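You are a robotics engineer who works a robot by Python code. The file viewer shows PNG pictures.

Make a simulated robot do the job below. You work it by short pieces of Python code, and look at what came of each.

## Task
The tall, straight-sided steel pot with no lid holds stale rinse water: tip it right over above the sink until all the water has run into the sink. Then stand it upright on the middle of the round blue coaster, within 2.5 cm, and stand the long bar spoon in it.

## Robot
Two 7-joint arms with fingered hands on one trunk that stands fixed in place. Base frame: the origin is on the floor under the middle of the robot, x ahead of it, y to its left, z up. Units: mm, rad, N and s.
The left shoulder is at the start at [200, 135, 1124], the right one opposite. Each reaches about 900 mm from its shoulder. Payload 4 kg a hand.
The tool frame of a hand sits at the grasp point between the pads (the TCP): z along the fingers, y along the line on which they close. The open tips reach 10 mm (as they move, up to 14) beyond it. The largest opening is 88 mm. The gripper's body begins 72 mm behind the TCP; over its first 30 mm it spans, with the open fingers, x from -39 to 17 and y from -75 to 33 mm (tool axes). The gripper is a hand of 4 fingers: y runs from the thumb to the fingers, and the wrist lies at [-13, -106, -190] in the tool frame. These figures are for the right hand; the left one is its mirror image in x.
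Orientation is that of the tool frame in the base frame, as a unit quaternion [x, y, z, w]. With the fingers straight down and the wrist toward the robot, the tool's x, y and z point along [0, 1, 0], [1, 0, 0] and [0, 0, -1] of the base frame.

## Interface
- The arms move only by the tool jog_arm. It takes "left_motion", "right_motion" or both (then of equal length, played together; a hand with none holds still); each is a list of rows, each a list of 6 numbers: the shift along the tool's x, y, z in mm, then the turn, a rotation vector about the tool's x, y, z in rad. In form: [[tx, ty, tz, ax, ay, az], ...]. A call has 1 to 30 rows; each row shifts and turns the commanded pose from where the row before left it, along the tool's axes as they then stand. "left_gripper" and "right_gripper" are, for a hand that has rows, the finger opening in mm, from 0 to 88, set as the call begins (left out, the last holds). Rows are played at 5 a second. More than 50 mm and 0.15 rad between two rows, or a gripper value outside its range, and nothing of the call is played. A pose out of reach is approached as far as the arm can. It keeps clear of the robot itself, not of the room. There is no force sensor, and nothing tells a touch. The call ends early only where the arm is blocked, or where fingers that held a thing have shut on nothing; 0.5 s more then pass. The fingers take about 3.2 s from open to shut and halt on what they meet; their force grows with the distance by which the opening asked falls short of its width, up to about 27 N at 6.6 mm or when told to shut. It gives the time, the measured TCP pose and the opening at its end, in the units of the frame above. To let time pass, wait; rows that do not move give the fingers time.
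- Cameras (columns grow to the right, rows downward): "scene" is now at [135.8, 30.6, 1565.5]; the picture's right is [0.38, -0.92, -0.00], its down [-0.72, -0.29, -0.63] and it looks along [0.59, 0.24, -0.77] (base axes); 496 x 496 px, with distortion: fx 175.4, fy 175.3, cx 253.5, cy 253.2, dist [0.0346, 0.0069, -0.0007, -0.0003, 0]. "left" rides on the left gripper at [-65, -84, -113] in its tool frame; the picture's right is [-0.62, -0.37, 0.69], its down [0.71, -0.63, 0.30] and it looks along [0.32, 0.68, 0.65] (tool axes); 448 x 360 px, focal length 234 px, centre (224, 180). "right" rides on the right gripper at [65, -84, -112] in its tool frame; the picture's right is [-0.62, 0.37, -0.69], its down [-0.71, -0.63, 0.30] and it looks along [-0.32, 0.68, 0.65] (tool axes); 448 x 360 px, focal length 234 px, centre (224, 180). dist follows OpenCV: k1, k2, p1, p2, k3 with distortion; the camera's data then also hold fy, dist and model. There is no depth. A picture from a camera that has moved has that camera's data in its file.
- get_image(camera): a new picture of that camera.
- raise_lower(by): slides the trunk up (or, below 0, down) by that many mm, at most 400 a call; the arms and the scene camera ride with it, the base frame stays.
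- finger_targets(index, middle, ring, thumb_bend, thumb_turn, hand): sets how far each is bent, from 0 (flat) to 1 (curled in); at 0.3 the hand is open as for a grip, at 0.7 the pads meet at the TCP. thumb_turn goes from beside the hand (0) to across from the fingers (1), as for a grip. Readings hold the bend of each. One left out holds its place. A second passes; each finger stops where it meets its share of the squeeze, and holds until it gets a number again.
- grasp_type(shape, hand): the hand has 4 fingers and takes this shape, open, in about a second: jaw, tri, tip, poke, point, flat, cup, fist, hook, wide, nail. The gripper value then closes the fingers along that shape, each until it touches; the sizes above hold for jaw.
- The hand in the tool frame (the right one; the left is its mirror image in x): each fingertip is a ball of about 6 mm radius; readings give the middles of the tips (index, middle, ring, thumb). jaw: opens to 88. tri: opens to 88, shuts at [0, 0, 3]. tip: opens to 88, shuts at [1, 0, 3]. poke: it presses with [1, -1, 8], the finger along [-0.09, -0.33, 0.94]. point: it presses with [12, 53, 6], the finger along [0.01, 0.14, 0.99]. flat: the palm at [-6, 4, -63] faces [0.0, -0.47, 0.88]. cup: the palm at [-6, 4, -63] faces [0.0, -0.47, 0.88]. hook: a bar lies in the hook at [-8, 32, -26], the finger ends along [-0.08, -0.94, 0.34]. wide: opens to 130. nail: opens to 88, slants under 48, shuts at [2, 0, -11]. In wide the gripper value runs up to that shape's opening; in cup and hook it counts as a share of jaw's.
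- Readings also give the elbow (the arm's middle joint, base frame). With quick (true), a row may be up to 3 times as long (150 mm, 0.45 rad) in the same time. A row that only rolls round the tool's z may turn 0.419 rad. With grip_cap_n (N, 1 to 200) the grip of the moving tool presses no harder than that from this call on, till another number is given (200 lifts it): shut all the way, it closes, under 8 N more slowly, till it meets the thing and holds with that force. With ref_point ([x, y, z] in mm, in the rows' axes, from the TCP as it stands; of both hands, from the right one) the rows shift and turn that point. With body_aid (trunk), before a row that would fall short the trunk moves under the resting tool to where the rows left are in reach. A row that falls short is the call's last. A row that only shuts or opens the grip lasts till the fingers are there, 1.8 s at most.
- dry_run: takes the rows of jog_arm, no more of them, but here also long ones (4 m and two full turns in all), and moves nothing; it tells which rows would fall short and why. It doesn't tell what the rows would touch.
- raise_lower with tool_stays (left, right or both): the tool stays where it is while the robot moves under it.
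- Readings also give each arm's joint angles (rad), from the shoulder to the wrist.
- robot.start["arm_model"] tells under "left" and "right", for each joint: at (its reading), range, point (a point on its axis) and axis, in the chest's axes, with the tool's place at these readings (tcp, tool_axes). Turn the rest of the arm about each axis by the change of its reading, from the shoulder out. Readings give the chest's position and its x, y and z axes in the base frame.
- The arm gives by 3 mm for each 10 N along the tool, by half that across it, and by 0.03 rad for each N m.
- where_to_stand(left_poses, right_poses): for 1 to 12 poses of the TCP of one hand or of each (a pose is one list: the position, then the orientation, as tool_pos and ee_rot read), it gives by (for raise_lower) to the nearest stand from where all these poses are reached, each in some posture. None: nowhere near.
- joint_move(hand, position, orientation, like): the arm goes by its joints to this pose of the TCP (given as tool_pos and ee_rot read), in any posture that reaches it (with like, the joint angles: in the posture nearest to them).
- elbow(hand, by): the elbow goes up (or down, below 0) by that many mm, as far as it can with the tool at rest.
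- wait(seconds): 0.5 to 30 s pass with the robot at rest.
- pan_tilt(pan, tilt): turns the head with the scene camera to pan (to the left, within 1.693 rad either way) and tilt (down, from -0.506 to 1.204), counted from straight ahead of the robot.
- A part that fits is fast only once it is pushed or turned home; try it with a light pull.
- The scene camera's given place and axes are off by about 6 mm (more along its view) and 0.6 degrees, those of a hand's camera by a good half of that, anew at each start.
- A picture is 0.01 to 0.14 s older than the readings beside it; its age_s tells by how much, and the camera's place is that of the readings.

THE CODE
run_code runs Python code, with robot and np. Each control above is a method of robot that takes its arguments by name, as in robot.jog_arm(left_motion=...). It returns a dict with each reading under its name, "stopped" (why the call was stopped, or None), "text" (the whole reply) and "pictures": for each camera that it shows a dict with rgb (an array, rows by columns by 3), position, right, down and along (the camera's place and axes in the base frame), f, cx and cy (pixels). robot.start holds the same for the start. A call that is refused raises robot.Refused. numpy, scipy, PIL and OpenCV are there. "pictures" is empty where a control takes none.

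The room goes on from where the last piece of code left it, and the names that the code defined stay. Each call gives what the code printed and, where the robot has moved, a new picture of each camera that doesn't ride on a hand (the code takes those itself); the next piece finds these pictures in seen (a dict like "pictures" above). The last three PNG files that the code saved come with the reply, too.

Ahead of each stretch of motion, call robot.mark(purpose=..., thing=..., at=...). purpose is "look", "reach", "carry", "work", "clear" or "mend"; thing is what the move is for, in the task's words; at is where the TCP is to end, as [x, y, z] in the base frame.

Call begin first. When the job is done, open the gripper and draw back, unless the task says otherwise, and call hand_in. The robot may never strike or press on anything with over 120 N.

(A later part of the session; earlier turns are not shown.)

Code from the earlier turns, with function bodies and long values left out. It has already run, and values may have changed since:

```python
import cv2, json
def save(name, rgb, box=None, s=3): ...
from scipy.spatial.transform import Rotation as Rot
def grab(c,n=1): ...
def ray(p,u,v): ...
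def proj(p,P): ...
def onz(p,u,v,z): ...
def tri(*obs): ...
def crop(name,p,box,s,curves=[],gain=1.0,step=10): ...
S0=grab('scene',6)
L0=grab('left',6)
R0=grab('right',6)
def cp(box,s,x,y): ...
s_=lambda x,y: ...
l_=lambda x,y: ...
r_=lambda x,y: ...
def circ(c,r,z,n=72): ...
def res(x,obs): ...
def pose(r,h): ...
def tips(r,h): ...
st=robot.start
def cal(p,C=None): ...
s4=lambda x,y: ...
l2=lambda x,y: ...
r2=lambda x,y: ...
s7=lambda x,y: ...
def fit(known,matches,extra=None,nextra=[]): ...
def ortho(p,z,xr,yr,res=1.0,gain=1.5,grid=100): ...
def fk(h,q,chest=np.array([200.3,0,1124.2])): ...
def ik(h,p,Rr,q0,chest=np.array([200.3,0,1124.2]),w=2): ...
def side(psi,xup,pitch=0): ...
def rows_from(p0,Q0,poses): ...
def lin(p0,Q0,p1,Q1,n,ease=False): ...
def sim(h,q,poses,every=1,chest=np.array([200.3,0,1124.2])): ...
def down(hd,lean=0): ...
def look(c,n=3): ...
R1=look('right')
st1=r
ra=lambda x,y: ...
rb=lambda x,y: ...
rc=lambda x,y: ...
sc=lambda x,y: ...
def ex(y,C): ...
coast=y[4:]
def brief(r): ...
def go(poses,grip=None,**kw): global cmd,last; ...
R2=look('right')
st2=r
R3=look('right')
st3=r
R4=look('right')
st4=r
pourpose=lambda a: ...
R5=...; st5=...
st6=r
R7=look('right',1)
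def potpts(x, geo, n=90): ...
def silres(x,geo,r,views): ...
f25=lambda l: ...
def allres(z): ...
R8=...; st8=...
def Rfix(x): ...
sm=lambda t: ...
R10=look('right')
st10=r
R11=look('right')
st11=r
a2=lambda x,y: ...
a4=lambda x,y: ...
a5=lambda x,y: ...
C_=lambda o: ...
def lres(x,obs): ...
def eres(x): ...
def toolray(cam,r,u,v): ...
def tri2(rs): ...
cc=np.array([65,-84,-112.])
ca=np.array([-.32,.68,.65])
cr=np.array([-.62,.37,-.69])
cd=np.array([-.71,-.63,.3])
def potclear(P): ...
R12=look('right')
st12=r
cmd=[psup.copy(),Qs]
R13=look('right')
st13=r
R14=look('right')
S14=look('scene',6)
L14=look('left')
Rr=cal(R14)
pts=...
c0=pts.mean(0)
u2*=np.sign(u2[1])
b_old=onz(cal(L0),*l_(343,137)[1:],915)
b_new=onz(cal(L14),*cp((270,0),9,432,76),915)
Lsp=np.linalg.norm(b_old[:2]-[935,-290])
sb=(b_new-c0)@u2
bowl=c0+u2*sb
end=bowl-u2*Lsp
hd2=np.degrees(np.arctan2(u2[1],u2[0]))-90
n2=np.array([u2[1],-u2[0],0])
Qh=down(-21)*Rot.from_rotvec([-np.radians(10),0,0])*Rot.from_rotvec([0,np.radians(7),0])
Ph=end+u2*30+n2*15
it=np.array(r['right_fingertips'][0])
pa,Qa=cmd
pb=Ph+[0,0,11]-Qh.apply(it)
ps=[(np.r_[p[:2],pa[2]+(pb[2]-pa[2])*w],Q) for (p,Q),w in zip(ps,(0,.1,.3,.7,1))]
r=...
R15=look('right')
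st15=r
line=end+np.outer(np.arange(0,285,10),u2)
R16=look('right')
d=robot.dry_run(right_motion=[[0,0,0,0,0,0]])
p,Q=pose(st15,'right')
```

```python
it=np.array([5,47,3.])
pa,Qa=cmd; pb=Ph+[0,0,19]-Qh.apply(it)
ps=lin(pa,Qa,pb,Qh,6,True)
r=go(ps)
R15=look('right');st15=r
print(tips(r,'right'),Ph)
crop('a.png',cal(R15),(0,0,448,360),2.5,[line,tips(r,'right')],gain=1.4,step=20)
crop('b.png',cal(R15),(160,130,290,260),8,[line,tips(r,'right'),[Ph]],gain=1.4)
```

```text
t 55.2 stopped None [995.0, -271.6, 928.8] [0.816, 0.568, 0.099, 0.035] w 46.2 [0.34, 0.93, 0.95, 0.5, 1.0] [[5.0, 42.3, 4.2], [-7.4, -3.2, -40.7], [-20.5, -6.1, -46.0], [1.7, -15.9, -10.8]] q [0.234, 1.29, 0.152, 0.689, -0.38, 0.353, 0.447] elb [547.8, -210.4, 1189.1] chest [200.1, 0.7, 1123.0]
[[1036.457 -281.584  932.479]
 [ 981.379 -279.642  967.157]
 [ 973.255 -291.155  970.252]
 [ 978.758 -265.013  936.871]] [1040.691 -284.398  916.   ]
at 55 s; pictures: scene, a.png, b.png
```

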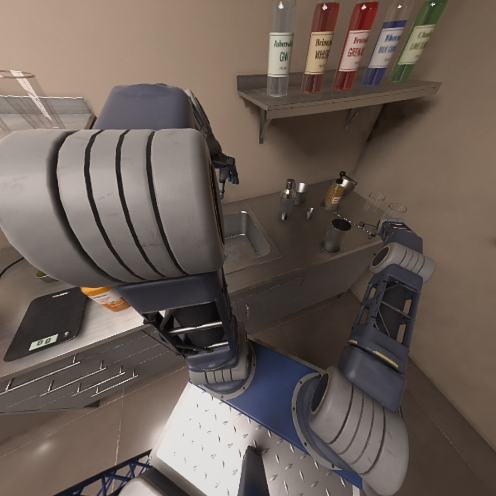

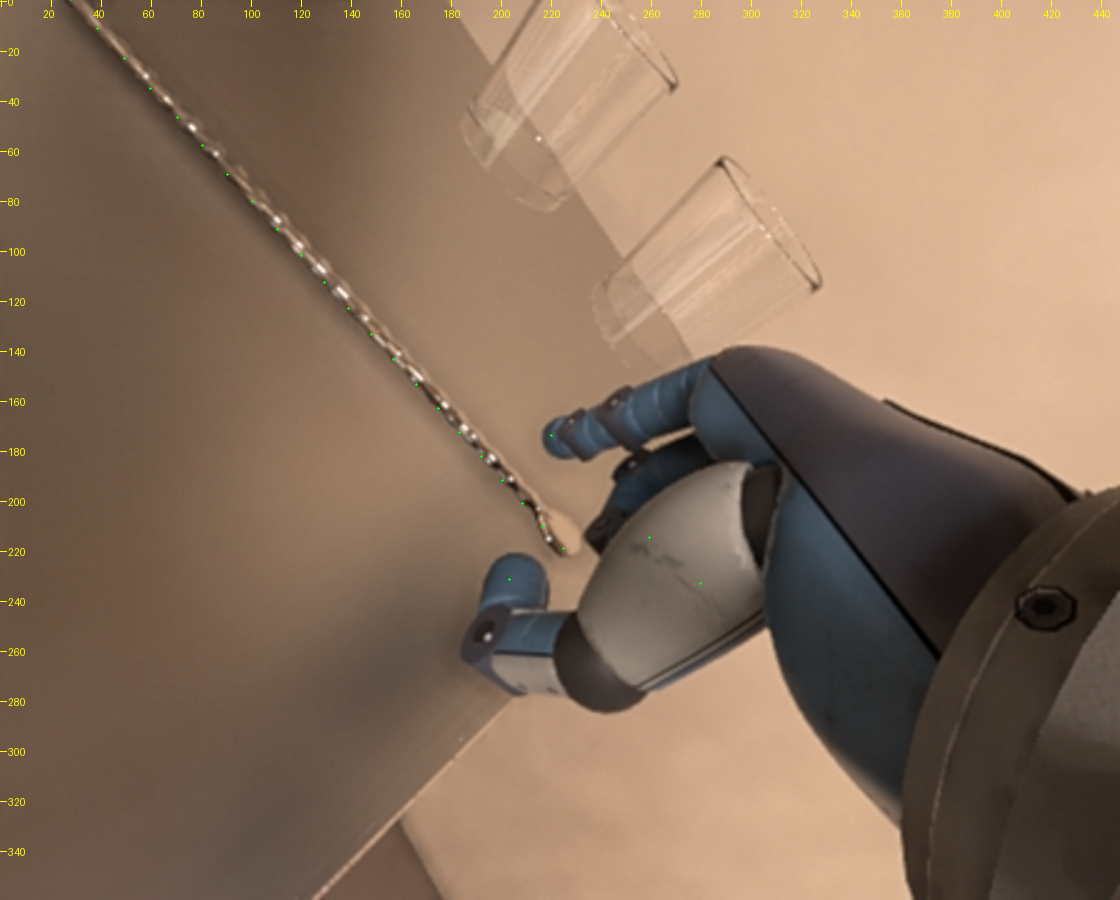

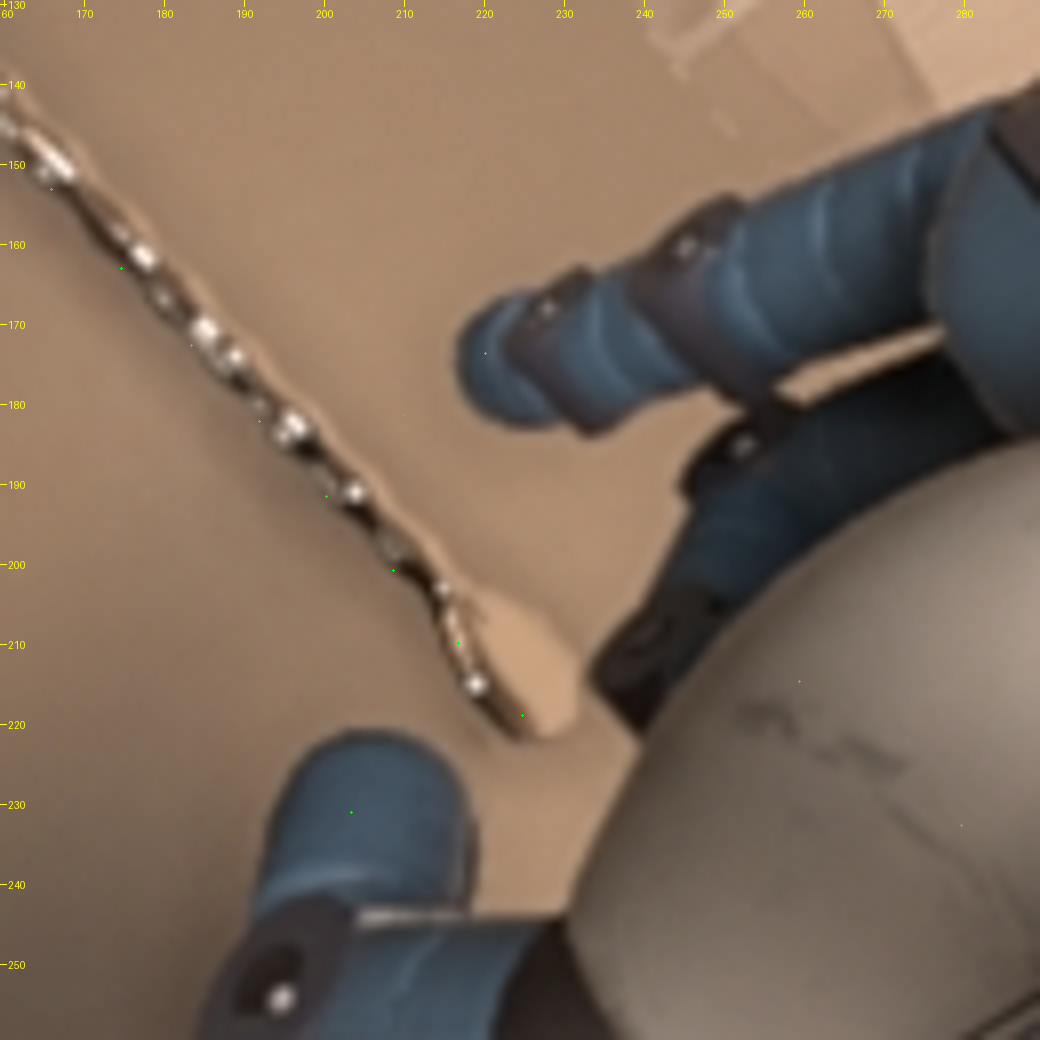

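```python
box=np.array([cc+ca*a+cr*b+cd*c for a in (0,-16,-32) for b in (-9,0,9) for c in (-9,0,9)])
it=np.array([5,43.5,4.])
def QQ(hd,fl,sl): return down(hd)*Rot.from_rotvec([-np.radians(fl),0,0])*Rot.from_rotvec([0,np.radians(sl),0])
T0=cmd[0]+cmd[1].apply(it); T1_=np.array([1040.5,-284,917.0]); T2=np.array([966,-272,917.0])
ps=[(T0+(T1_-T0)*w-Qh.apply(it),Qh) for w in (.35,.75,1)]
for t in np.arange(1,11)/10:
    s=sm(t); Q=QQ(-21-6*s,10-9*s,7+5*s); ps.append((T1_+(T2-T1_)*s-Q.apply(it),Q))
cl=[round(potclear(p+Q.apply(box))) for p,Q in ps]; print(cl)
d=robot.dry_run(right_motion=rows_from(cmd[0],cmd[1],ps)); print(d['text'])
Qn=QQ(-43,0,9); Pn=np.array([965,-261,917.])-Qn.apply([2,0,-11]); print(potclear(Pn+Qn.apply(box)))
d2=robot.dry_run(right_motion=rows_from(cmd[0],cmd[1],ps+lin(*ps[-1],Pn,Qn,4))); print(d2['text'])
if 'every row is in reach' in d2['text'] and min(cl)>15:
    robot.mark(purpose='mend',thing='long bar spoon: draw it back within reach with a fingertip',at=ps[-1][0].tolist())
    r=go(ps)
    R17=look('right');S17=look('scene');L17=look('left');st17=r
    print(tips(r,'right'))
    crop('a.png',cal(R17),(0,0,448,360),2.5,[tips(r,'right')],gain=1.4,step=20)
    crop('b.png',cal(S17),(300,180,400,260),10,gain=1.6)
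```

```text
[43, 44, 44, 43, 41, 37, 33, 29, 26, 24, 23, 23, 23]
every row is in reach
right fingertips at the last pose, as now bent (base frame): [[965.0, -272.0, 917.0], [914.0, -269.0, 957.0], [905.0, -281.0, 960.0], [910.0, -250.0, 930.0]]
40.375136766273386
every row is in reach
right fingertips at the last pose, as now bent (base frame): [[1000.0, -287.0, 903.0], [954.0, -269.0, 944.0], [941.0, -278.0, 948.0], [953.0, -250.0, 917.0]]
t 58.3 stopped None [924.6, -256.9, 919.4] [0.847, 0.522, 0.092, -0.047] w 50.0 [0.32, 0.93, 0.95, 0.51, 1.0] [[5.1, 48.0, 2.6], [-7.4, -3.2, -40.7], [-20.5, -6.1, -46.0], [1.7, -15.9, -10.8]] q [0.244, 1.079, 0.101, 1.131, -0.312, 0.253, 0.581] elb [524.4, -213.7, 1259.3] chest [200.1, 0.7, 1123.0]
[[ 969.949 -273.625  918.688]
 [ 914.156 -269.079  957.664]
 [ 905.26  -280.165  960.12 ]
 [ 910.003 -250.139  930.057]]
at 58 s; pictures: scene, a.png, b.png
```

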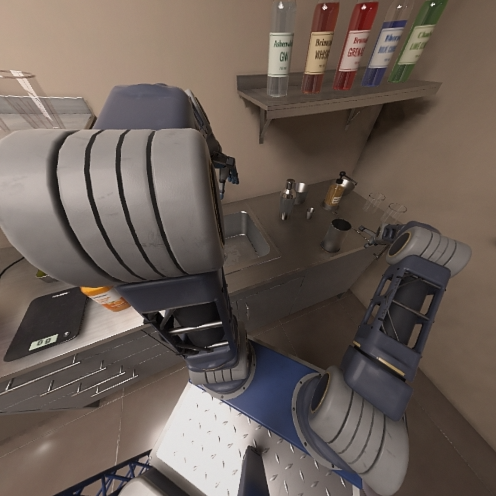

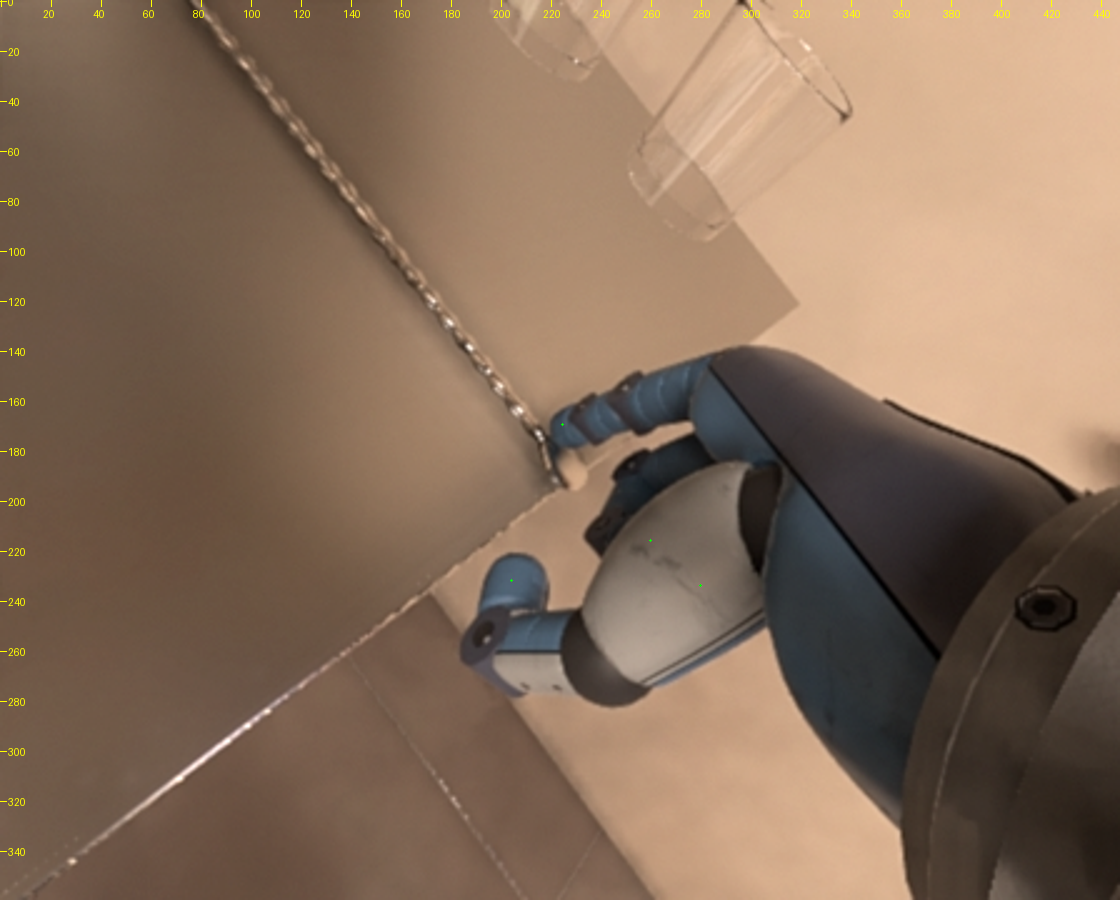

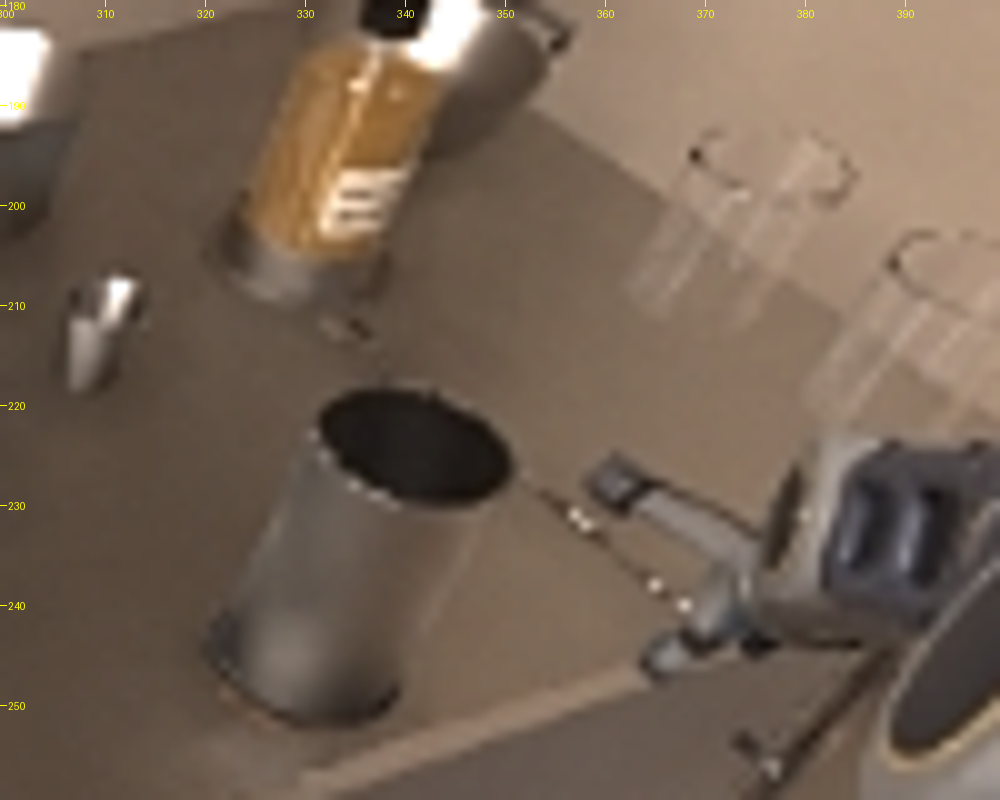

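```python
pairs=[(R0,st),(R1,st1),(R2,st2),(R3,st3),(R4,st4),(R5,st5),(R7,st6),(R8,st8),(R10,st10),(R11,st11),(R12,st12),(R13,st13),(R15,st15),(R17,st17)]
ct=np.mean([pose(r,'right')[1].inv().apply(c['position']-pose(r,'right')[0]) for c,r in pairs],0)
cR=Rot.concatenate([pose(r,'right')[1].inv()*Rot.from_matrix(np.c_[c['right'],c['down'],c['along']]) for c,r in pairs]).mean()
def both(c,r):
    p,Q=pose(r,'right'); Q2=Rot.from_matrix(np.c_[c['right'],c['down'],c['along']])*cR.inv(); p2=c['position']-Q2.apply(ct)
    p=(p+p2)/2; Q=Rot.concatenate([Q,Q2]).mean(); q=dict(c); q['position']=p+Q.apply(ct); q['right'],q['down'],q['along']=(Q*cR).as_matrix().T
    return cal(q),p,Q
c17,p,Q=both(R17,st17)
pts=np.array([onz(c17,*cp((0,0),2.5,x,y),z) for x,y,z in [(202,5,915.3),(281,104,915),(365,211,914.5),(450,323,914),(517,409,913.6),(538,433,913.5)]]); print(pts)
c0=pts.mean(0); u3=np.linalg.svd(pts-c0)[2][0]; u3*=np.sign(u3[1]); hd3=np.degrees(np.arctan2(u3[1],u3[0]))-90
e3=onz(c17,*cp((0,0),2.5,578,488),913.3); e3=c0+u3*((e3-c0)@u3); print(hd3,e3,p+Q.apply(st17['right_fingertips'][0]))
Qn=QQ(hd3+1,0,9); Pp=e3+u3*33; Pn=np.r_[Pp[:2],917.]-Qn.apply([2,0,-11]); print(Pp,Pn,potclear(Pn+Qn.apply(box)),ik('right',Pn,Qn,np.array(last['right_joint angles'])))
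pa,Qa=cmd; pb=Pn+[0,0,20]
ps=[]
for i,(t,dz) in enumerate(zip((.06,.16,.3,.46,.62,.76,.88,.96,1,1,1),(7,15,20,22,22,21,19,16,13,10,None))):
    p=pa+(pb-pa)*t; p[2]=pa[2]+dz if dz else pb[2]; ps.append((p,Qa*Rot.from_rotvec((Qa.inv()*Qn).as_rotvec()*sm(i/8))))
print([round(potclear(p+Q.apply(box))) for p,Q in ps])
d=robot.dry_run(right_motion=rows_from(cmd[0],cmd[1],ps+[(Pn,Qn)])); print(d['text'])
if 'every row is in reach' in d['text']:
    robot.mark(purpose='reach',thing='long bar spoon',at=Pn.tolist())
    r=go(ps,grip=16)
    R18=look('right');st18=r; c18,p,Q=both(R18,r); line=e3+np.outer(np.arange(0,285,10),u3); tp=p+Q.apply(r['right_fingertips']); print(tp)
    crop('a.png',c18,(0,0,448,360),2.5,[line,tp],gain=1.4,step=20)
    crop('b.png',c18,(150,160,280,290),8,[line,tp,tp[[0,3]]-[0,0,20]],gain=1.4)
```

```text
[[1085.655 -138.705  915.3  ]
 [1058.416 -168.932  915.   ]
 [1028.918 -201.195  914.5  ]
 [ 997.556 -233.922  914.   ]
 [ 973.964 -259.459  913.6  ]
 [ 967.7   -267.426  913.5  ]]
-42.72368561944381 [ 952.732 -283.037  913.286] [ 969.829 -273.736  918.645]
[ 975.12  -258.796  913.636] [ 974.951 -258.986  905.823] 45.8591829156823 (array([ 0.112,  1.365, -0.056,  0.546, -0.333,  0.643,  0.881]), np.float64(0.07149132776692994))
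[26, 30, 31, 32, 34, 38, 42, 46, 47, 47, 46]
every row is in reach
right fingertips at the last pose, as now bent (base frame): [[1014.0, -287.0, 904.0], [964.0, -267.0, 944.0], [952.0, -276.0, 948.0], [963.0, -248.0, 917.0]]
t 60.9 stopped None [975.3, -259.1, 925.2] [0.909, 0.41, 0.07, -0.034] w 16.6 [0.72, 0.93, 0.95, 0.5, 1.0] [[2.3, 13.7, -10.2], [-7.5, -2.7, -39.7], [-21.2, -5.9, -46.7], [2.0, -15.6, -13.3]] q [0.101, 1.307, -0.093, 0.599, -0.274, 0.644, 0.848] elb [556.0, -174.6, 1182.7] chest [200.1, 0.7, 1122.9]
[[ 985.792 -267.429  934.958]
 [ 964.133 -267.372  962.637]
 [ 952.077 -276.24   967.429]
 [ 963.305 -248.649  938.093]]
at 61 s; pictures: scene, a.png, b.png
```

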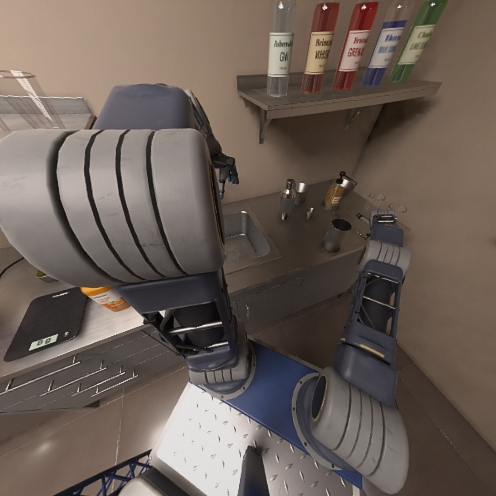

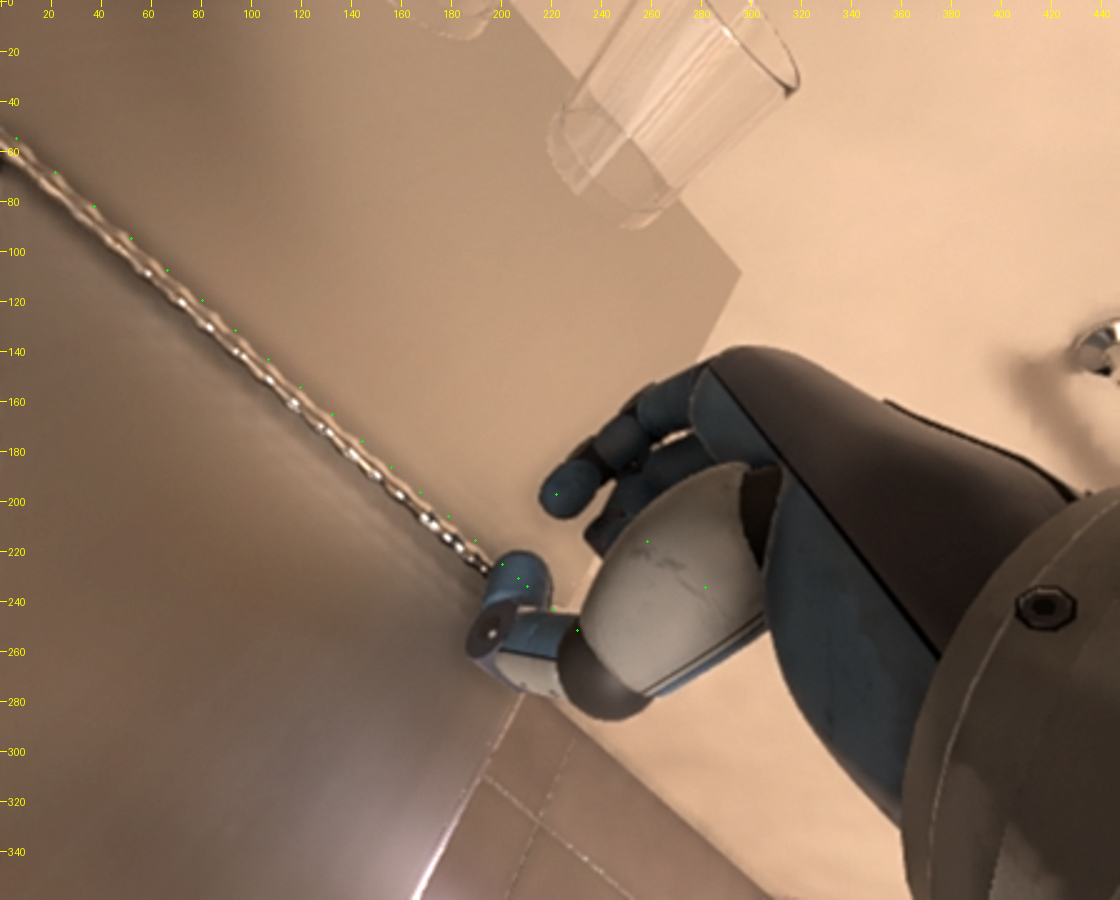

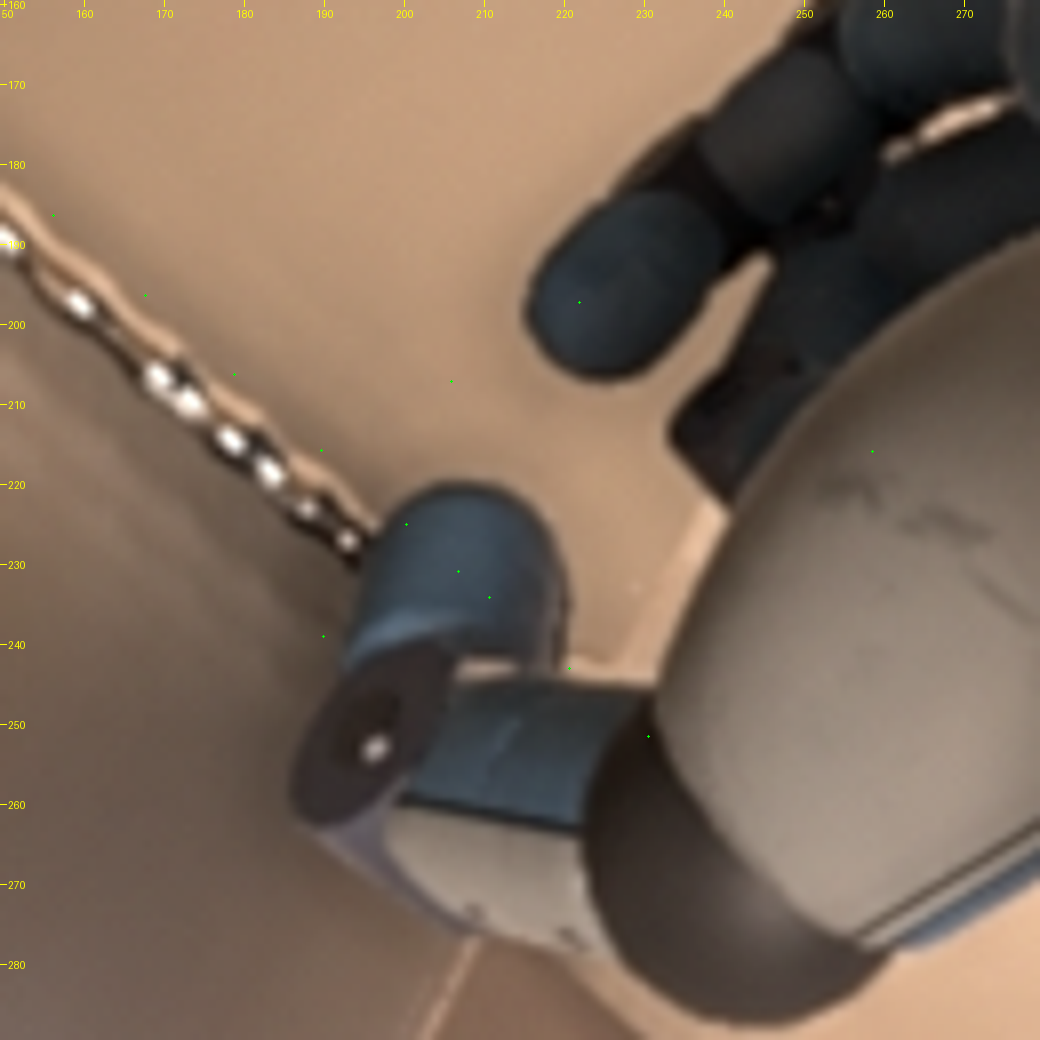

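```python
pts=np.array([onz(c18,*cp((0,0),2.5,x,y),z) for x,y,z in [(5,141,915.3),(150,267,914.8),(298,399,914.3)]]+[onz(c18,*cp((150,160),8,x,y),z) for x,y,z in [(88,290,913.9),(238,428,913.7),(355,530,913.6)]]); print(pts)
c0=pts.mean(0); u4=np.linalg.svd(pts-c0)[2][0]; u4*=np.sign(u4[1]); hd4=np.degrees(np.arctan2(u4[1],u4[0]))-90
Pp4=c0+u4*((Pp-c0)@u4); print(hd4,Pp4,Pp4-Pp)
Qn=QQ(hd4,0,9); Pn=np.r_[Pp4[:2],916.]-Qn.apply([2,-.7,-11.5]); print(Pn)
pa,Qa=cmd
ps=[(np.r_[(pa+(Pn-pa)*a)[:2],pa[2]+(Pn[2]-pa[2])*b],Qn) for a,b in ((.7,.25),(1,.55),(1,.8),(1,.93),(1,1))]
r=go(ps)
R19=look('right');st19=r; c19,p,Q=both(R19,r); line=Pp4+np.outer(np.arange(-30,250,10),u4); tp=p+Q.apply(r['right_fingertips']); print(p,tp)
crop('a.png',c19,(0,0,448,360),2.5,[line,tp],gain=1.4,step=20)
crop('b.png',c19,(150,160,280,290),8,[line,tp],gain=1.6)
```

```text
[[1072.864 -149.174  915.3  ]
 [1047.525 -176.839  914.8  ]
 [1017.195 -208.787  914.3  ]
 [ 993.78  -233.97   913.9  ]
 [ 981.959 -246.004  913.7  ]
 [ 972.863 -255.789  913.6  ]]
-43.218882562040164 [ 972.49  -256.323  913.552] [-2.63   2.473 -0.083]
[ 972.879 -256.931  904.329]
t 62.1 stopped None [973.3, -256.3, 904.4] [0.914, 0.399, 0.07, -0.032] w 16.7 [0.72, 0.93, 0.95, 0.5, 1.0] [[2.3, 13.7, -10.2], [-7.5, -2.7, -39.7], [-21.2, -5.9, -46.7], [2.0, -15.6, -13.3]] q [0.086, 1.335, -0.122, 0.604, -0.279, 0.621, 0.902] elb [556.4, -170.7, 1170.4] chest [200.1, 0.7, 1123.0]
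[ 973.971 -255.871  904.566] [[ 984.503 -264.713  914.953]
 [ 962.852 -264.06   942.631]
 [ 950.57  -272.605  947.432]
 [ 962.515 -245.348  918.067]]
at 62 s; pictures: scene, a.png, b.png
```

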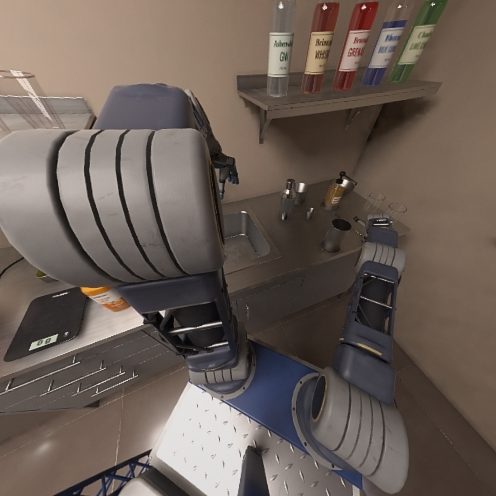

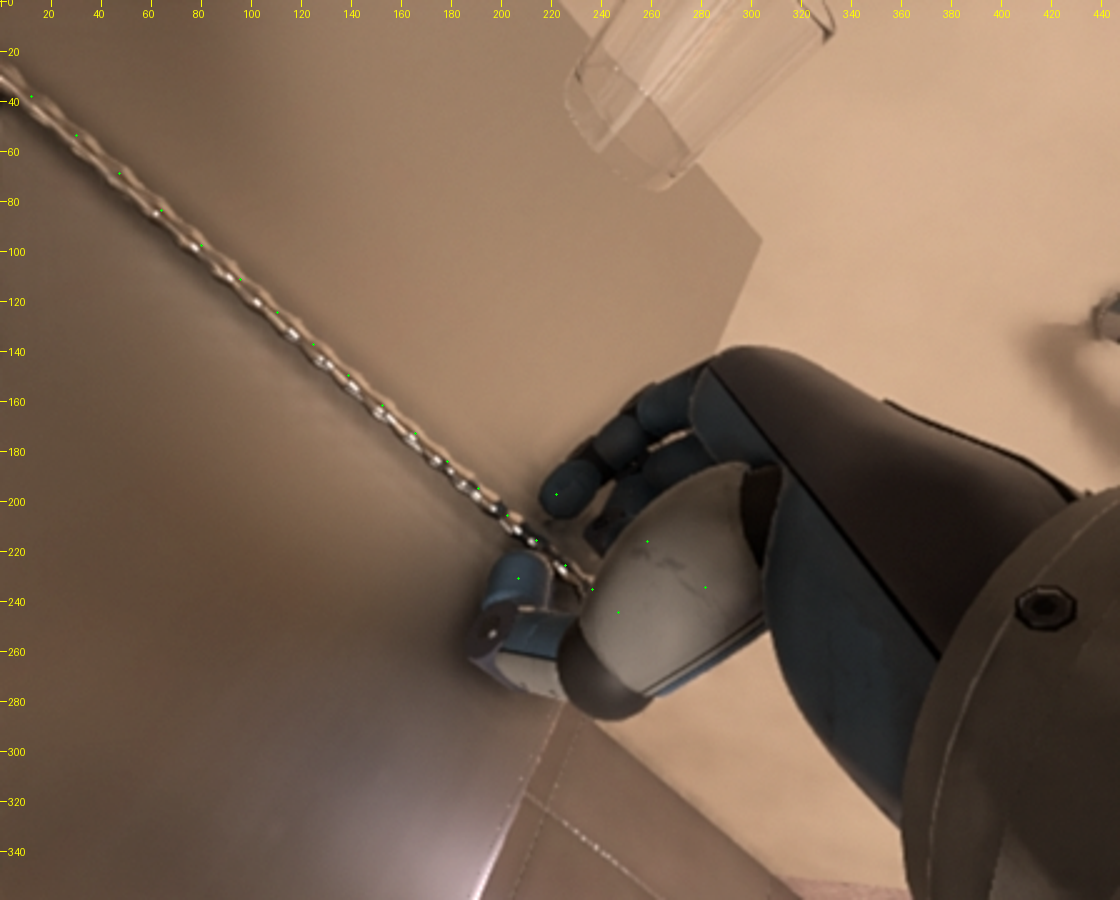

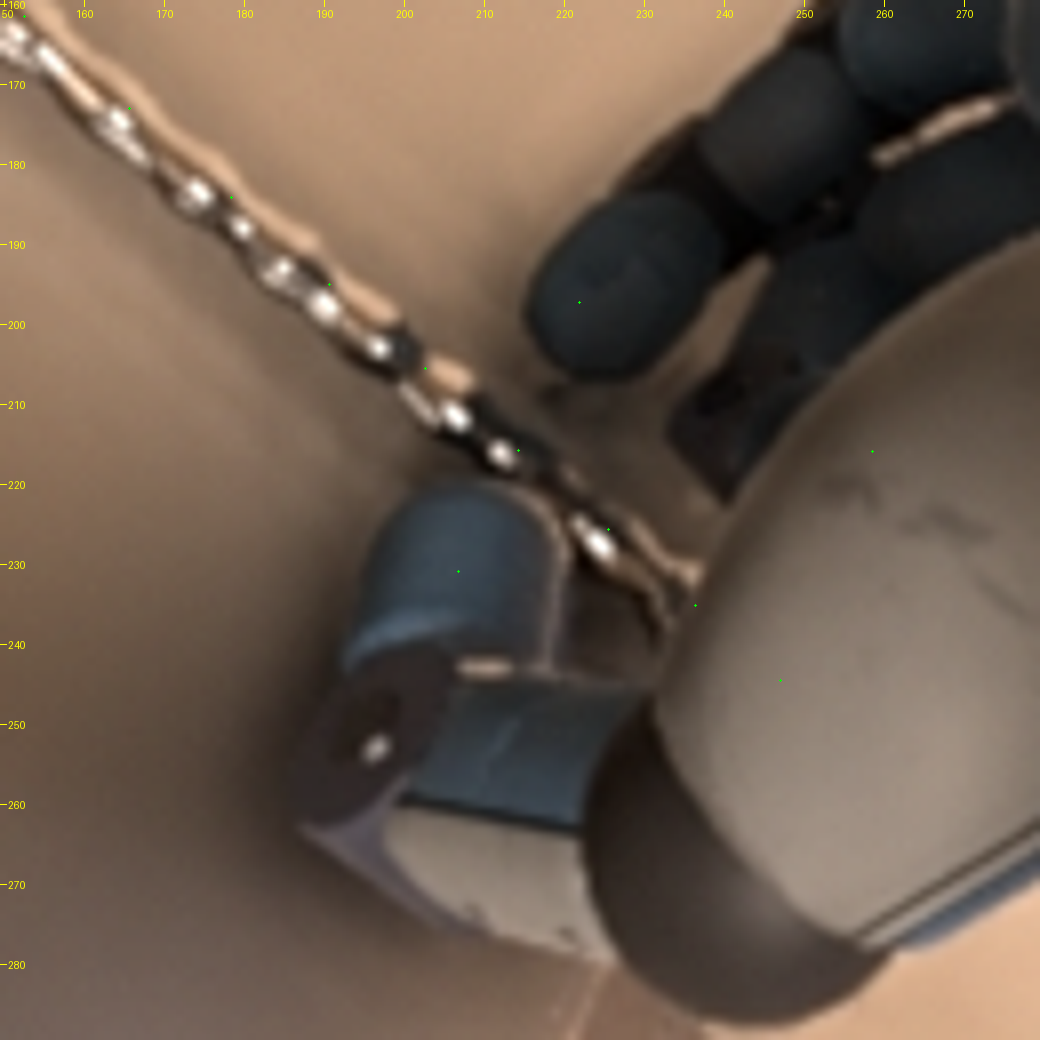

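```python
r=go([(Pn+[0,0,-2.5],Qn)])
R20=look('right');st20=r; c20,p,Q=both(R20,r); tp=p+Q.apply(r['right_fingertips']); print(p,tp)
crop('b.png',c20,(150,160,280,290),8,[line,tp],gain=1.8)
def blend(name,A,B,box=None,s=2.2,g=1.6):
    bl=A['rgb'].copy(); bl[...,0]=cv2.cvtColor(A['rgb'],cv2.COLOR_RGB2GRAY); bl[...,1]=bl[...,2]=cv2.cvtColor(B['rgb'],cv2.COLOR_RGB2GRAY)
    save(name,np.clip(bl*g,0,255).astype(np.uint8),box,s)
blend('c.png',R19,R20,(150,160,280,290),7,2.0)
```

```text
t 62.9 stopped None [973.4, -256.4, 904.0] [0.915, 0.394, 0.073, -0.032] w 17.5 [0.72, 0.93, 0.95, 0.5, 1.0] [[2.3, 14.0, -11.2], [-7.5, -2.7, -39.7], [-21.2, -5.9, -46.7], [2.7, -13.7, -11.3]] q [0.082, 1.335, -0.129, 0.607, -0.279, 0.618, 0.916] elb [557.9, -169.1, 1172.0] chest [199.9, 0.8, 1123.0]
[ 974.442 -256.752  903.158] [[ 984.97  -266.025  914.557]
 [ 963.118 -264.894  941.173]
 [ 950.742 -273.335  945.919]
 [ 965.104 -246.717  914.767]]
at 63 s; pictures: scene, b.png, c.png
```

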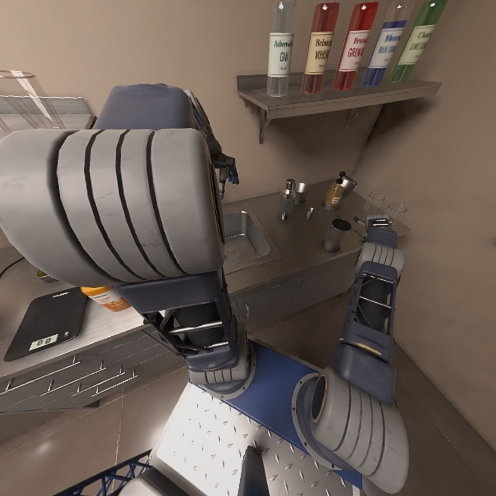

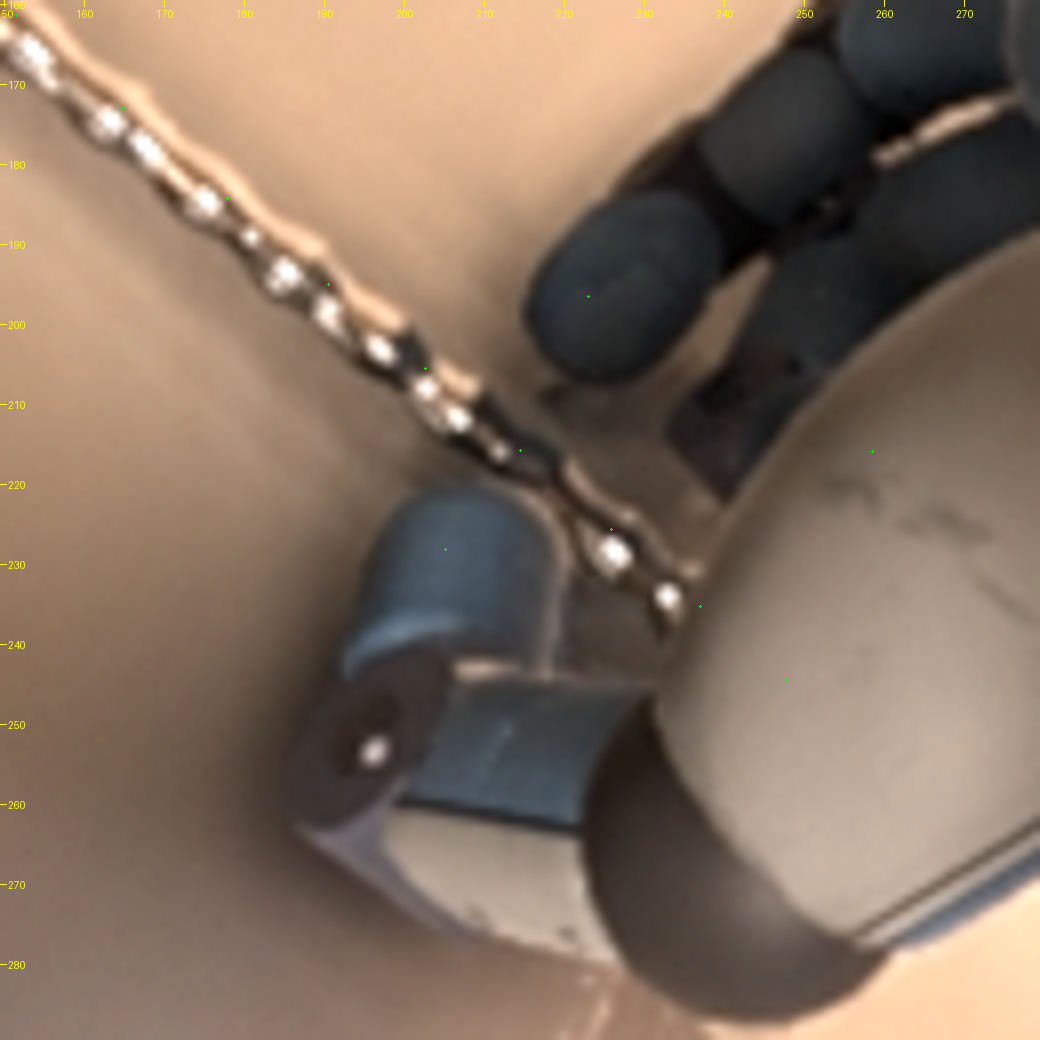

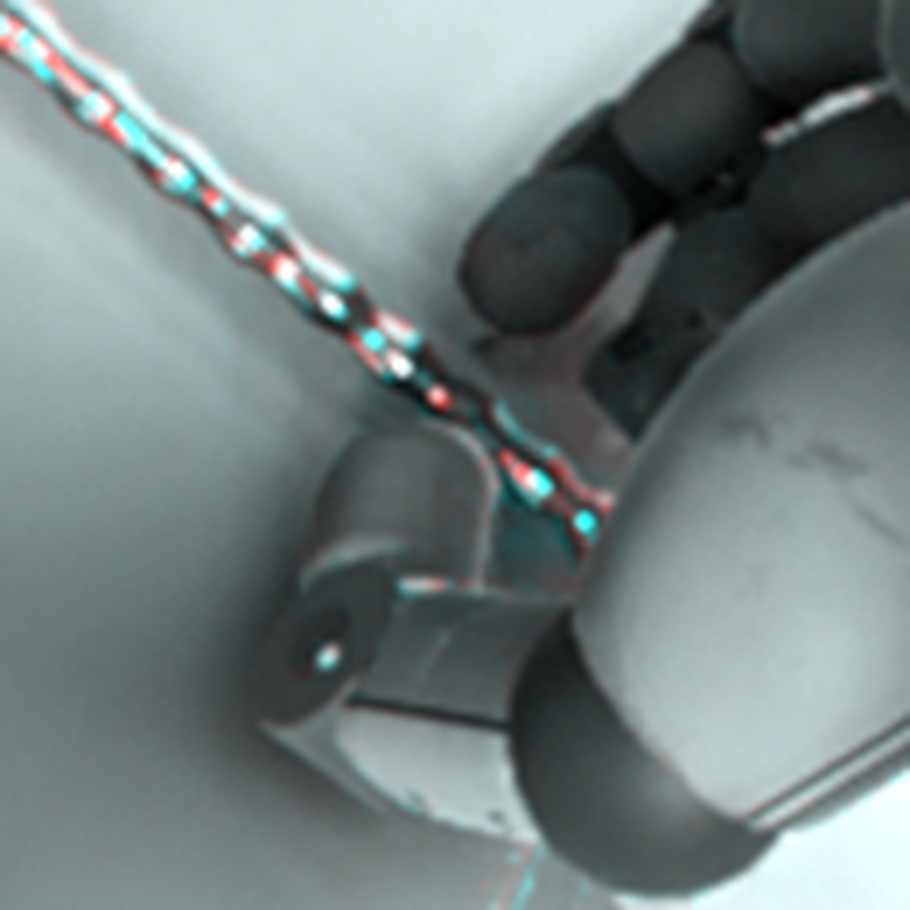

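```python
Pz=Pn+[0,0,-1.2]
r=go([(Pz,Qn)]*6,grip=0,grip_cap_n=5)
R21=look('right');st21=r; c21,p,Q=both(R21,r); tp=p+Q.apply(r['right_fingertips']); print(p,tp)
crop('a.png',c21,(0,0,448,360),2.5,[line,tp],gain=1.4,step=20)
crop('b.png',c21,(150,160,280,290),8,[line,tp],gain=1.8)
```

```text
t 64.6 stopped None [973.4, -257.6, 904.9] [0.916, 0.394, 0.072, -0.032] w 1.1 [0.76, 0.97, 0.99, 0.5, 1.0] [[3.9, 4.2, -10.3], [-6.7, -3.0, -44.3], [-20.6, -5.9, -51.0], [2.6, -8.0, -12.3]] q [0.084, 1.337, -0.129, 0.606, -0.279, 0.62, 0.916] elb [556.4, -170.2, 1172.7] chest [200.0, 0.7, 1123.0]
[ 974.365 -257.58   903.448] [[ 978.974 -258.863  914.221]
 [ 962.945 -265.444  946.158]
 [ 950.688 -274.19   950.604]
 [ 969.02  -251.639  916.025]]
at 65 s; pictures: scene, a.png, b.png
```

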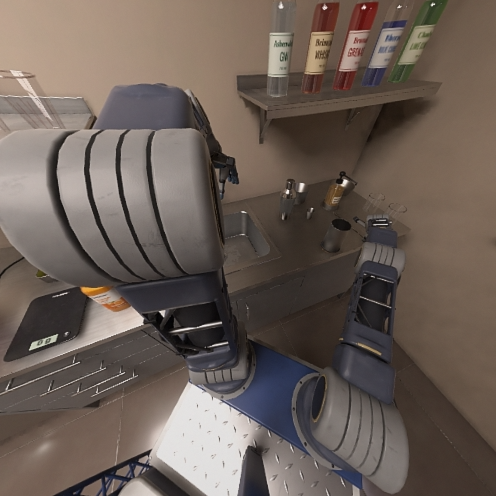

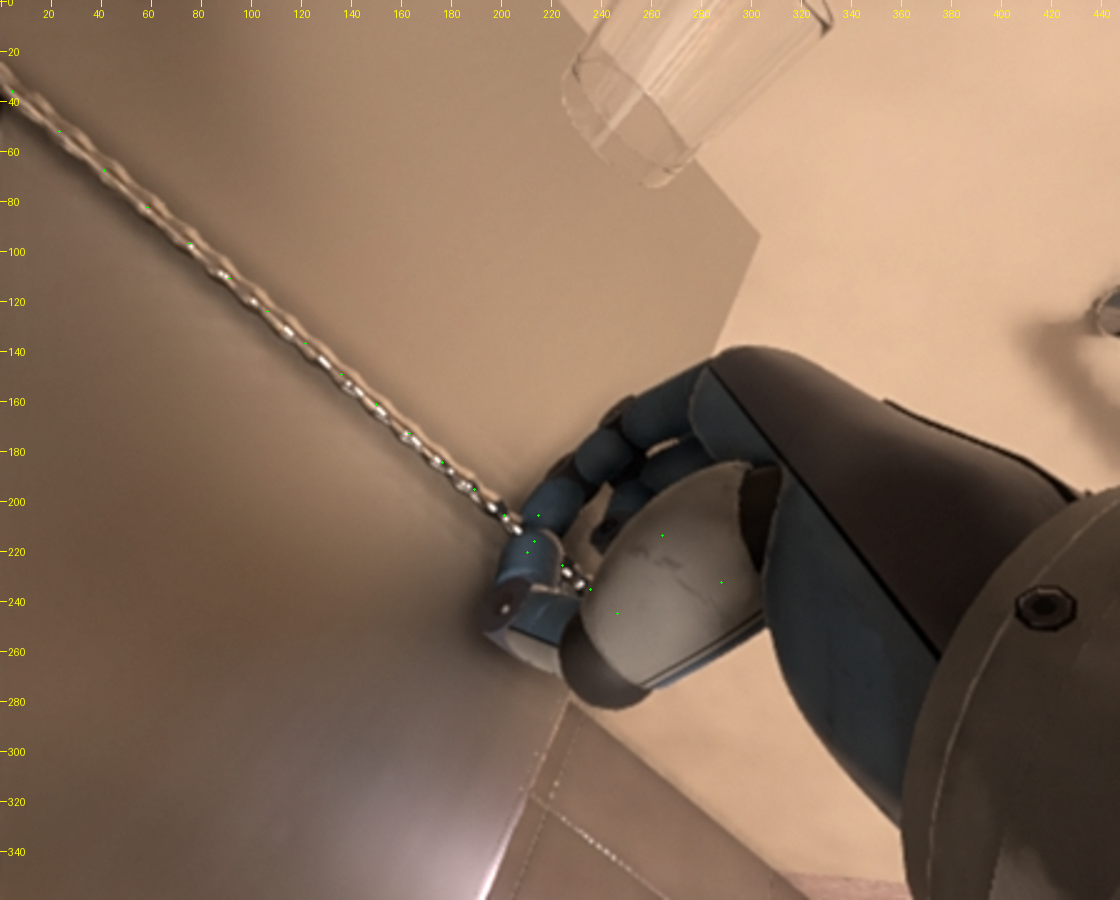

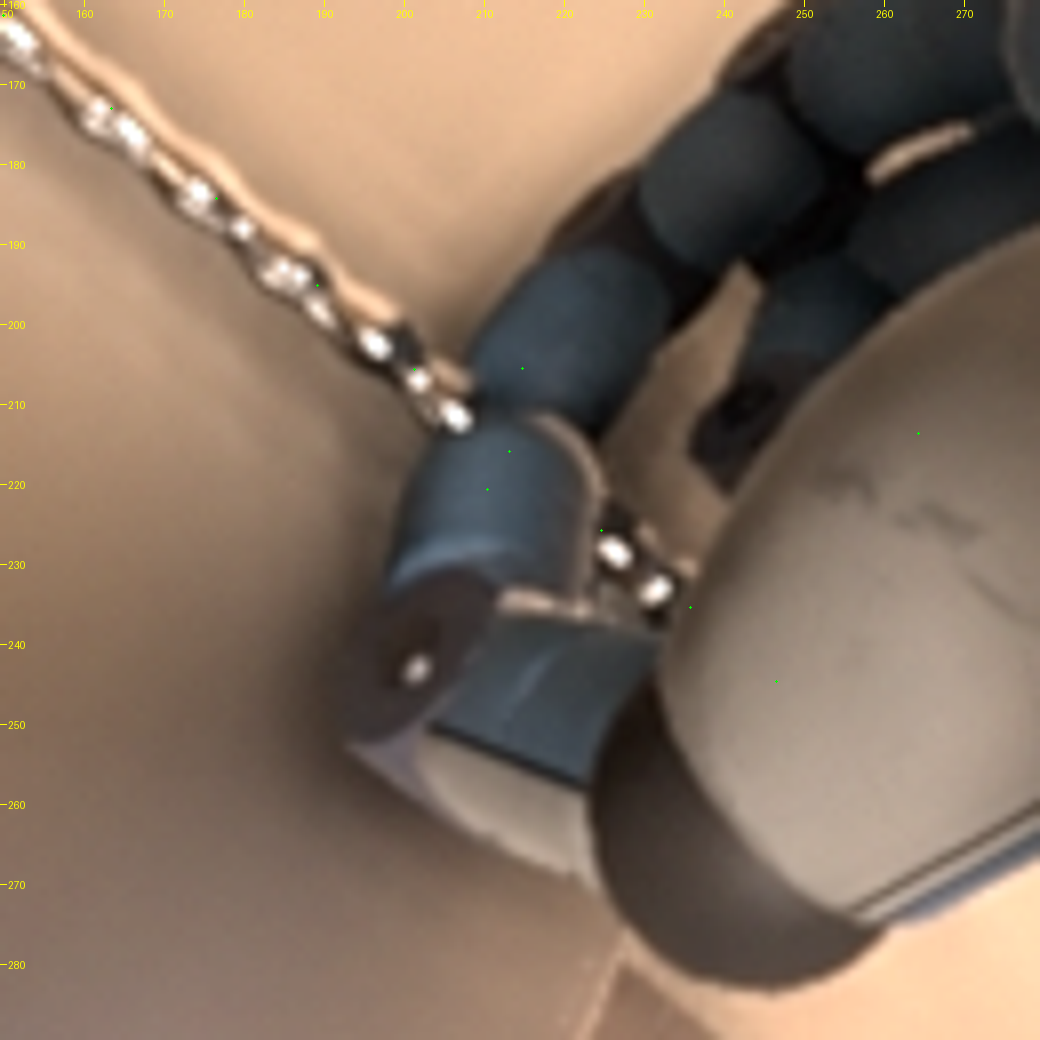

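```python
robot.mark(purpose='carry',thing='long bar spoon into the pot',at=[float(coast[0]),float(coast[1]),1170.])
r=go([(Pz+np.array([0,0,dz]),Qn) for dz in (6,14,22,30)])
R22=look('right');S22=look('scene');st22=r; c22,p,Q=both(R22,r); tp=p+Q.apply(r['right_fingertips']); print(p,tp)
crop('a.png',c22,(0,0,448,360),2.5,[line,tp],gain=1.4,step=20)
crop('b.png',c22,(150,160,280,290),8,[line,tp],gain=1.8)
blend('c.png',R21,R22)
```

```text
t 65.8 stopped None [973.5, -257.3, 932.6] [0.916, 0.394, 0.072, -0.033] w 0.2 [0.76, 0.97, 0.99, 0.5, 1.0] [[3.1, 4.7, -9.8], [-6.7, -3.0, -44.3], [-20.9, -4.7, -52.1], [2.2, -9.5, -12.6]] q [0.086, 1.292, -0.12, 0.609, -0.272, 0.661, 0.894] elb [555.3, -170.8, 1186.6] chest [200.1, 0.7, 1122.9]
[ 973.71  -256.644  932.982] [[ 978.193 -258.798  943.132]
 [ 962.294 -264.561  975.683]
 [ 950.59  -274.482  981.154]
 [ 966.972 -250.009  945.805]]
at 66 s; pictures: scene, a.png, b.png, c.png
```

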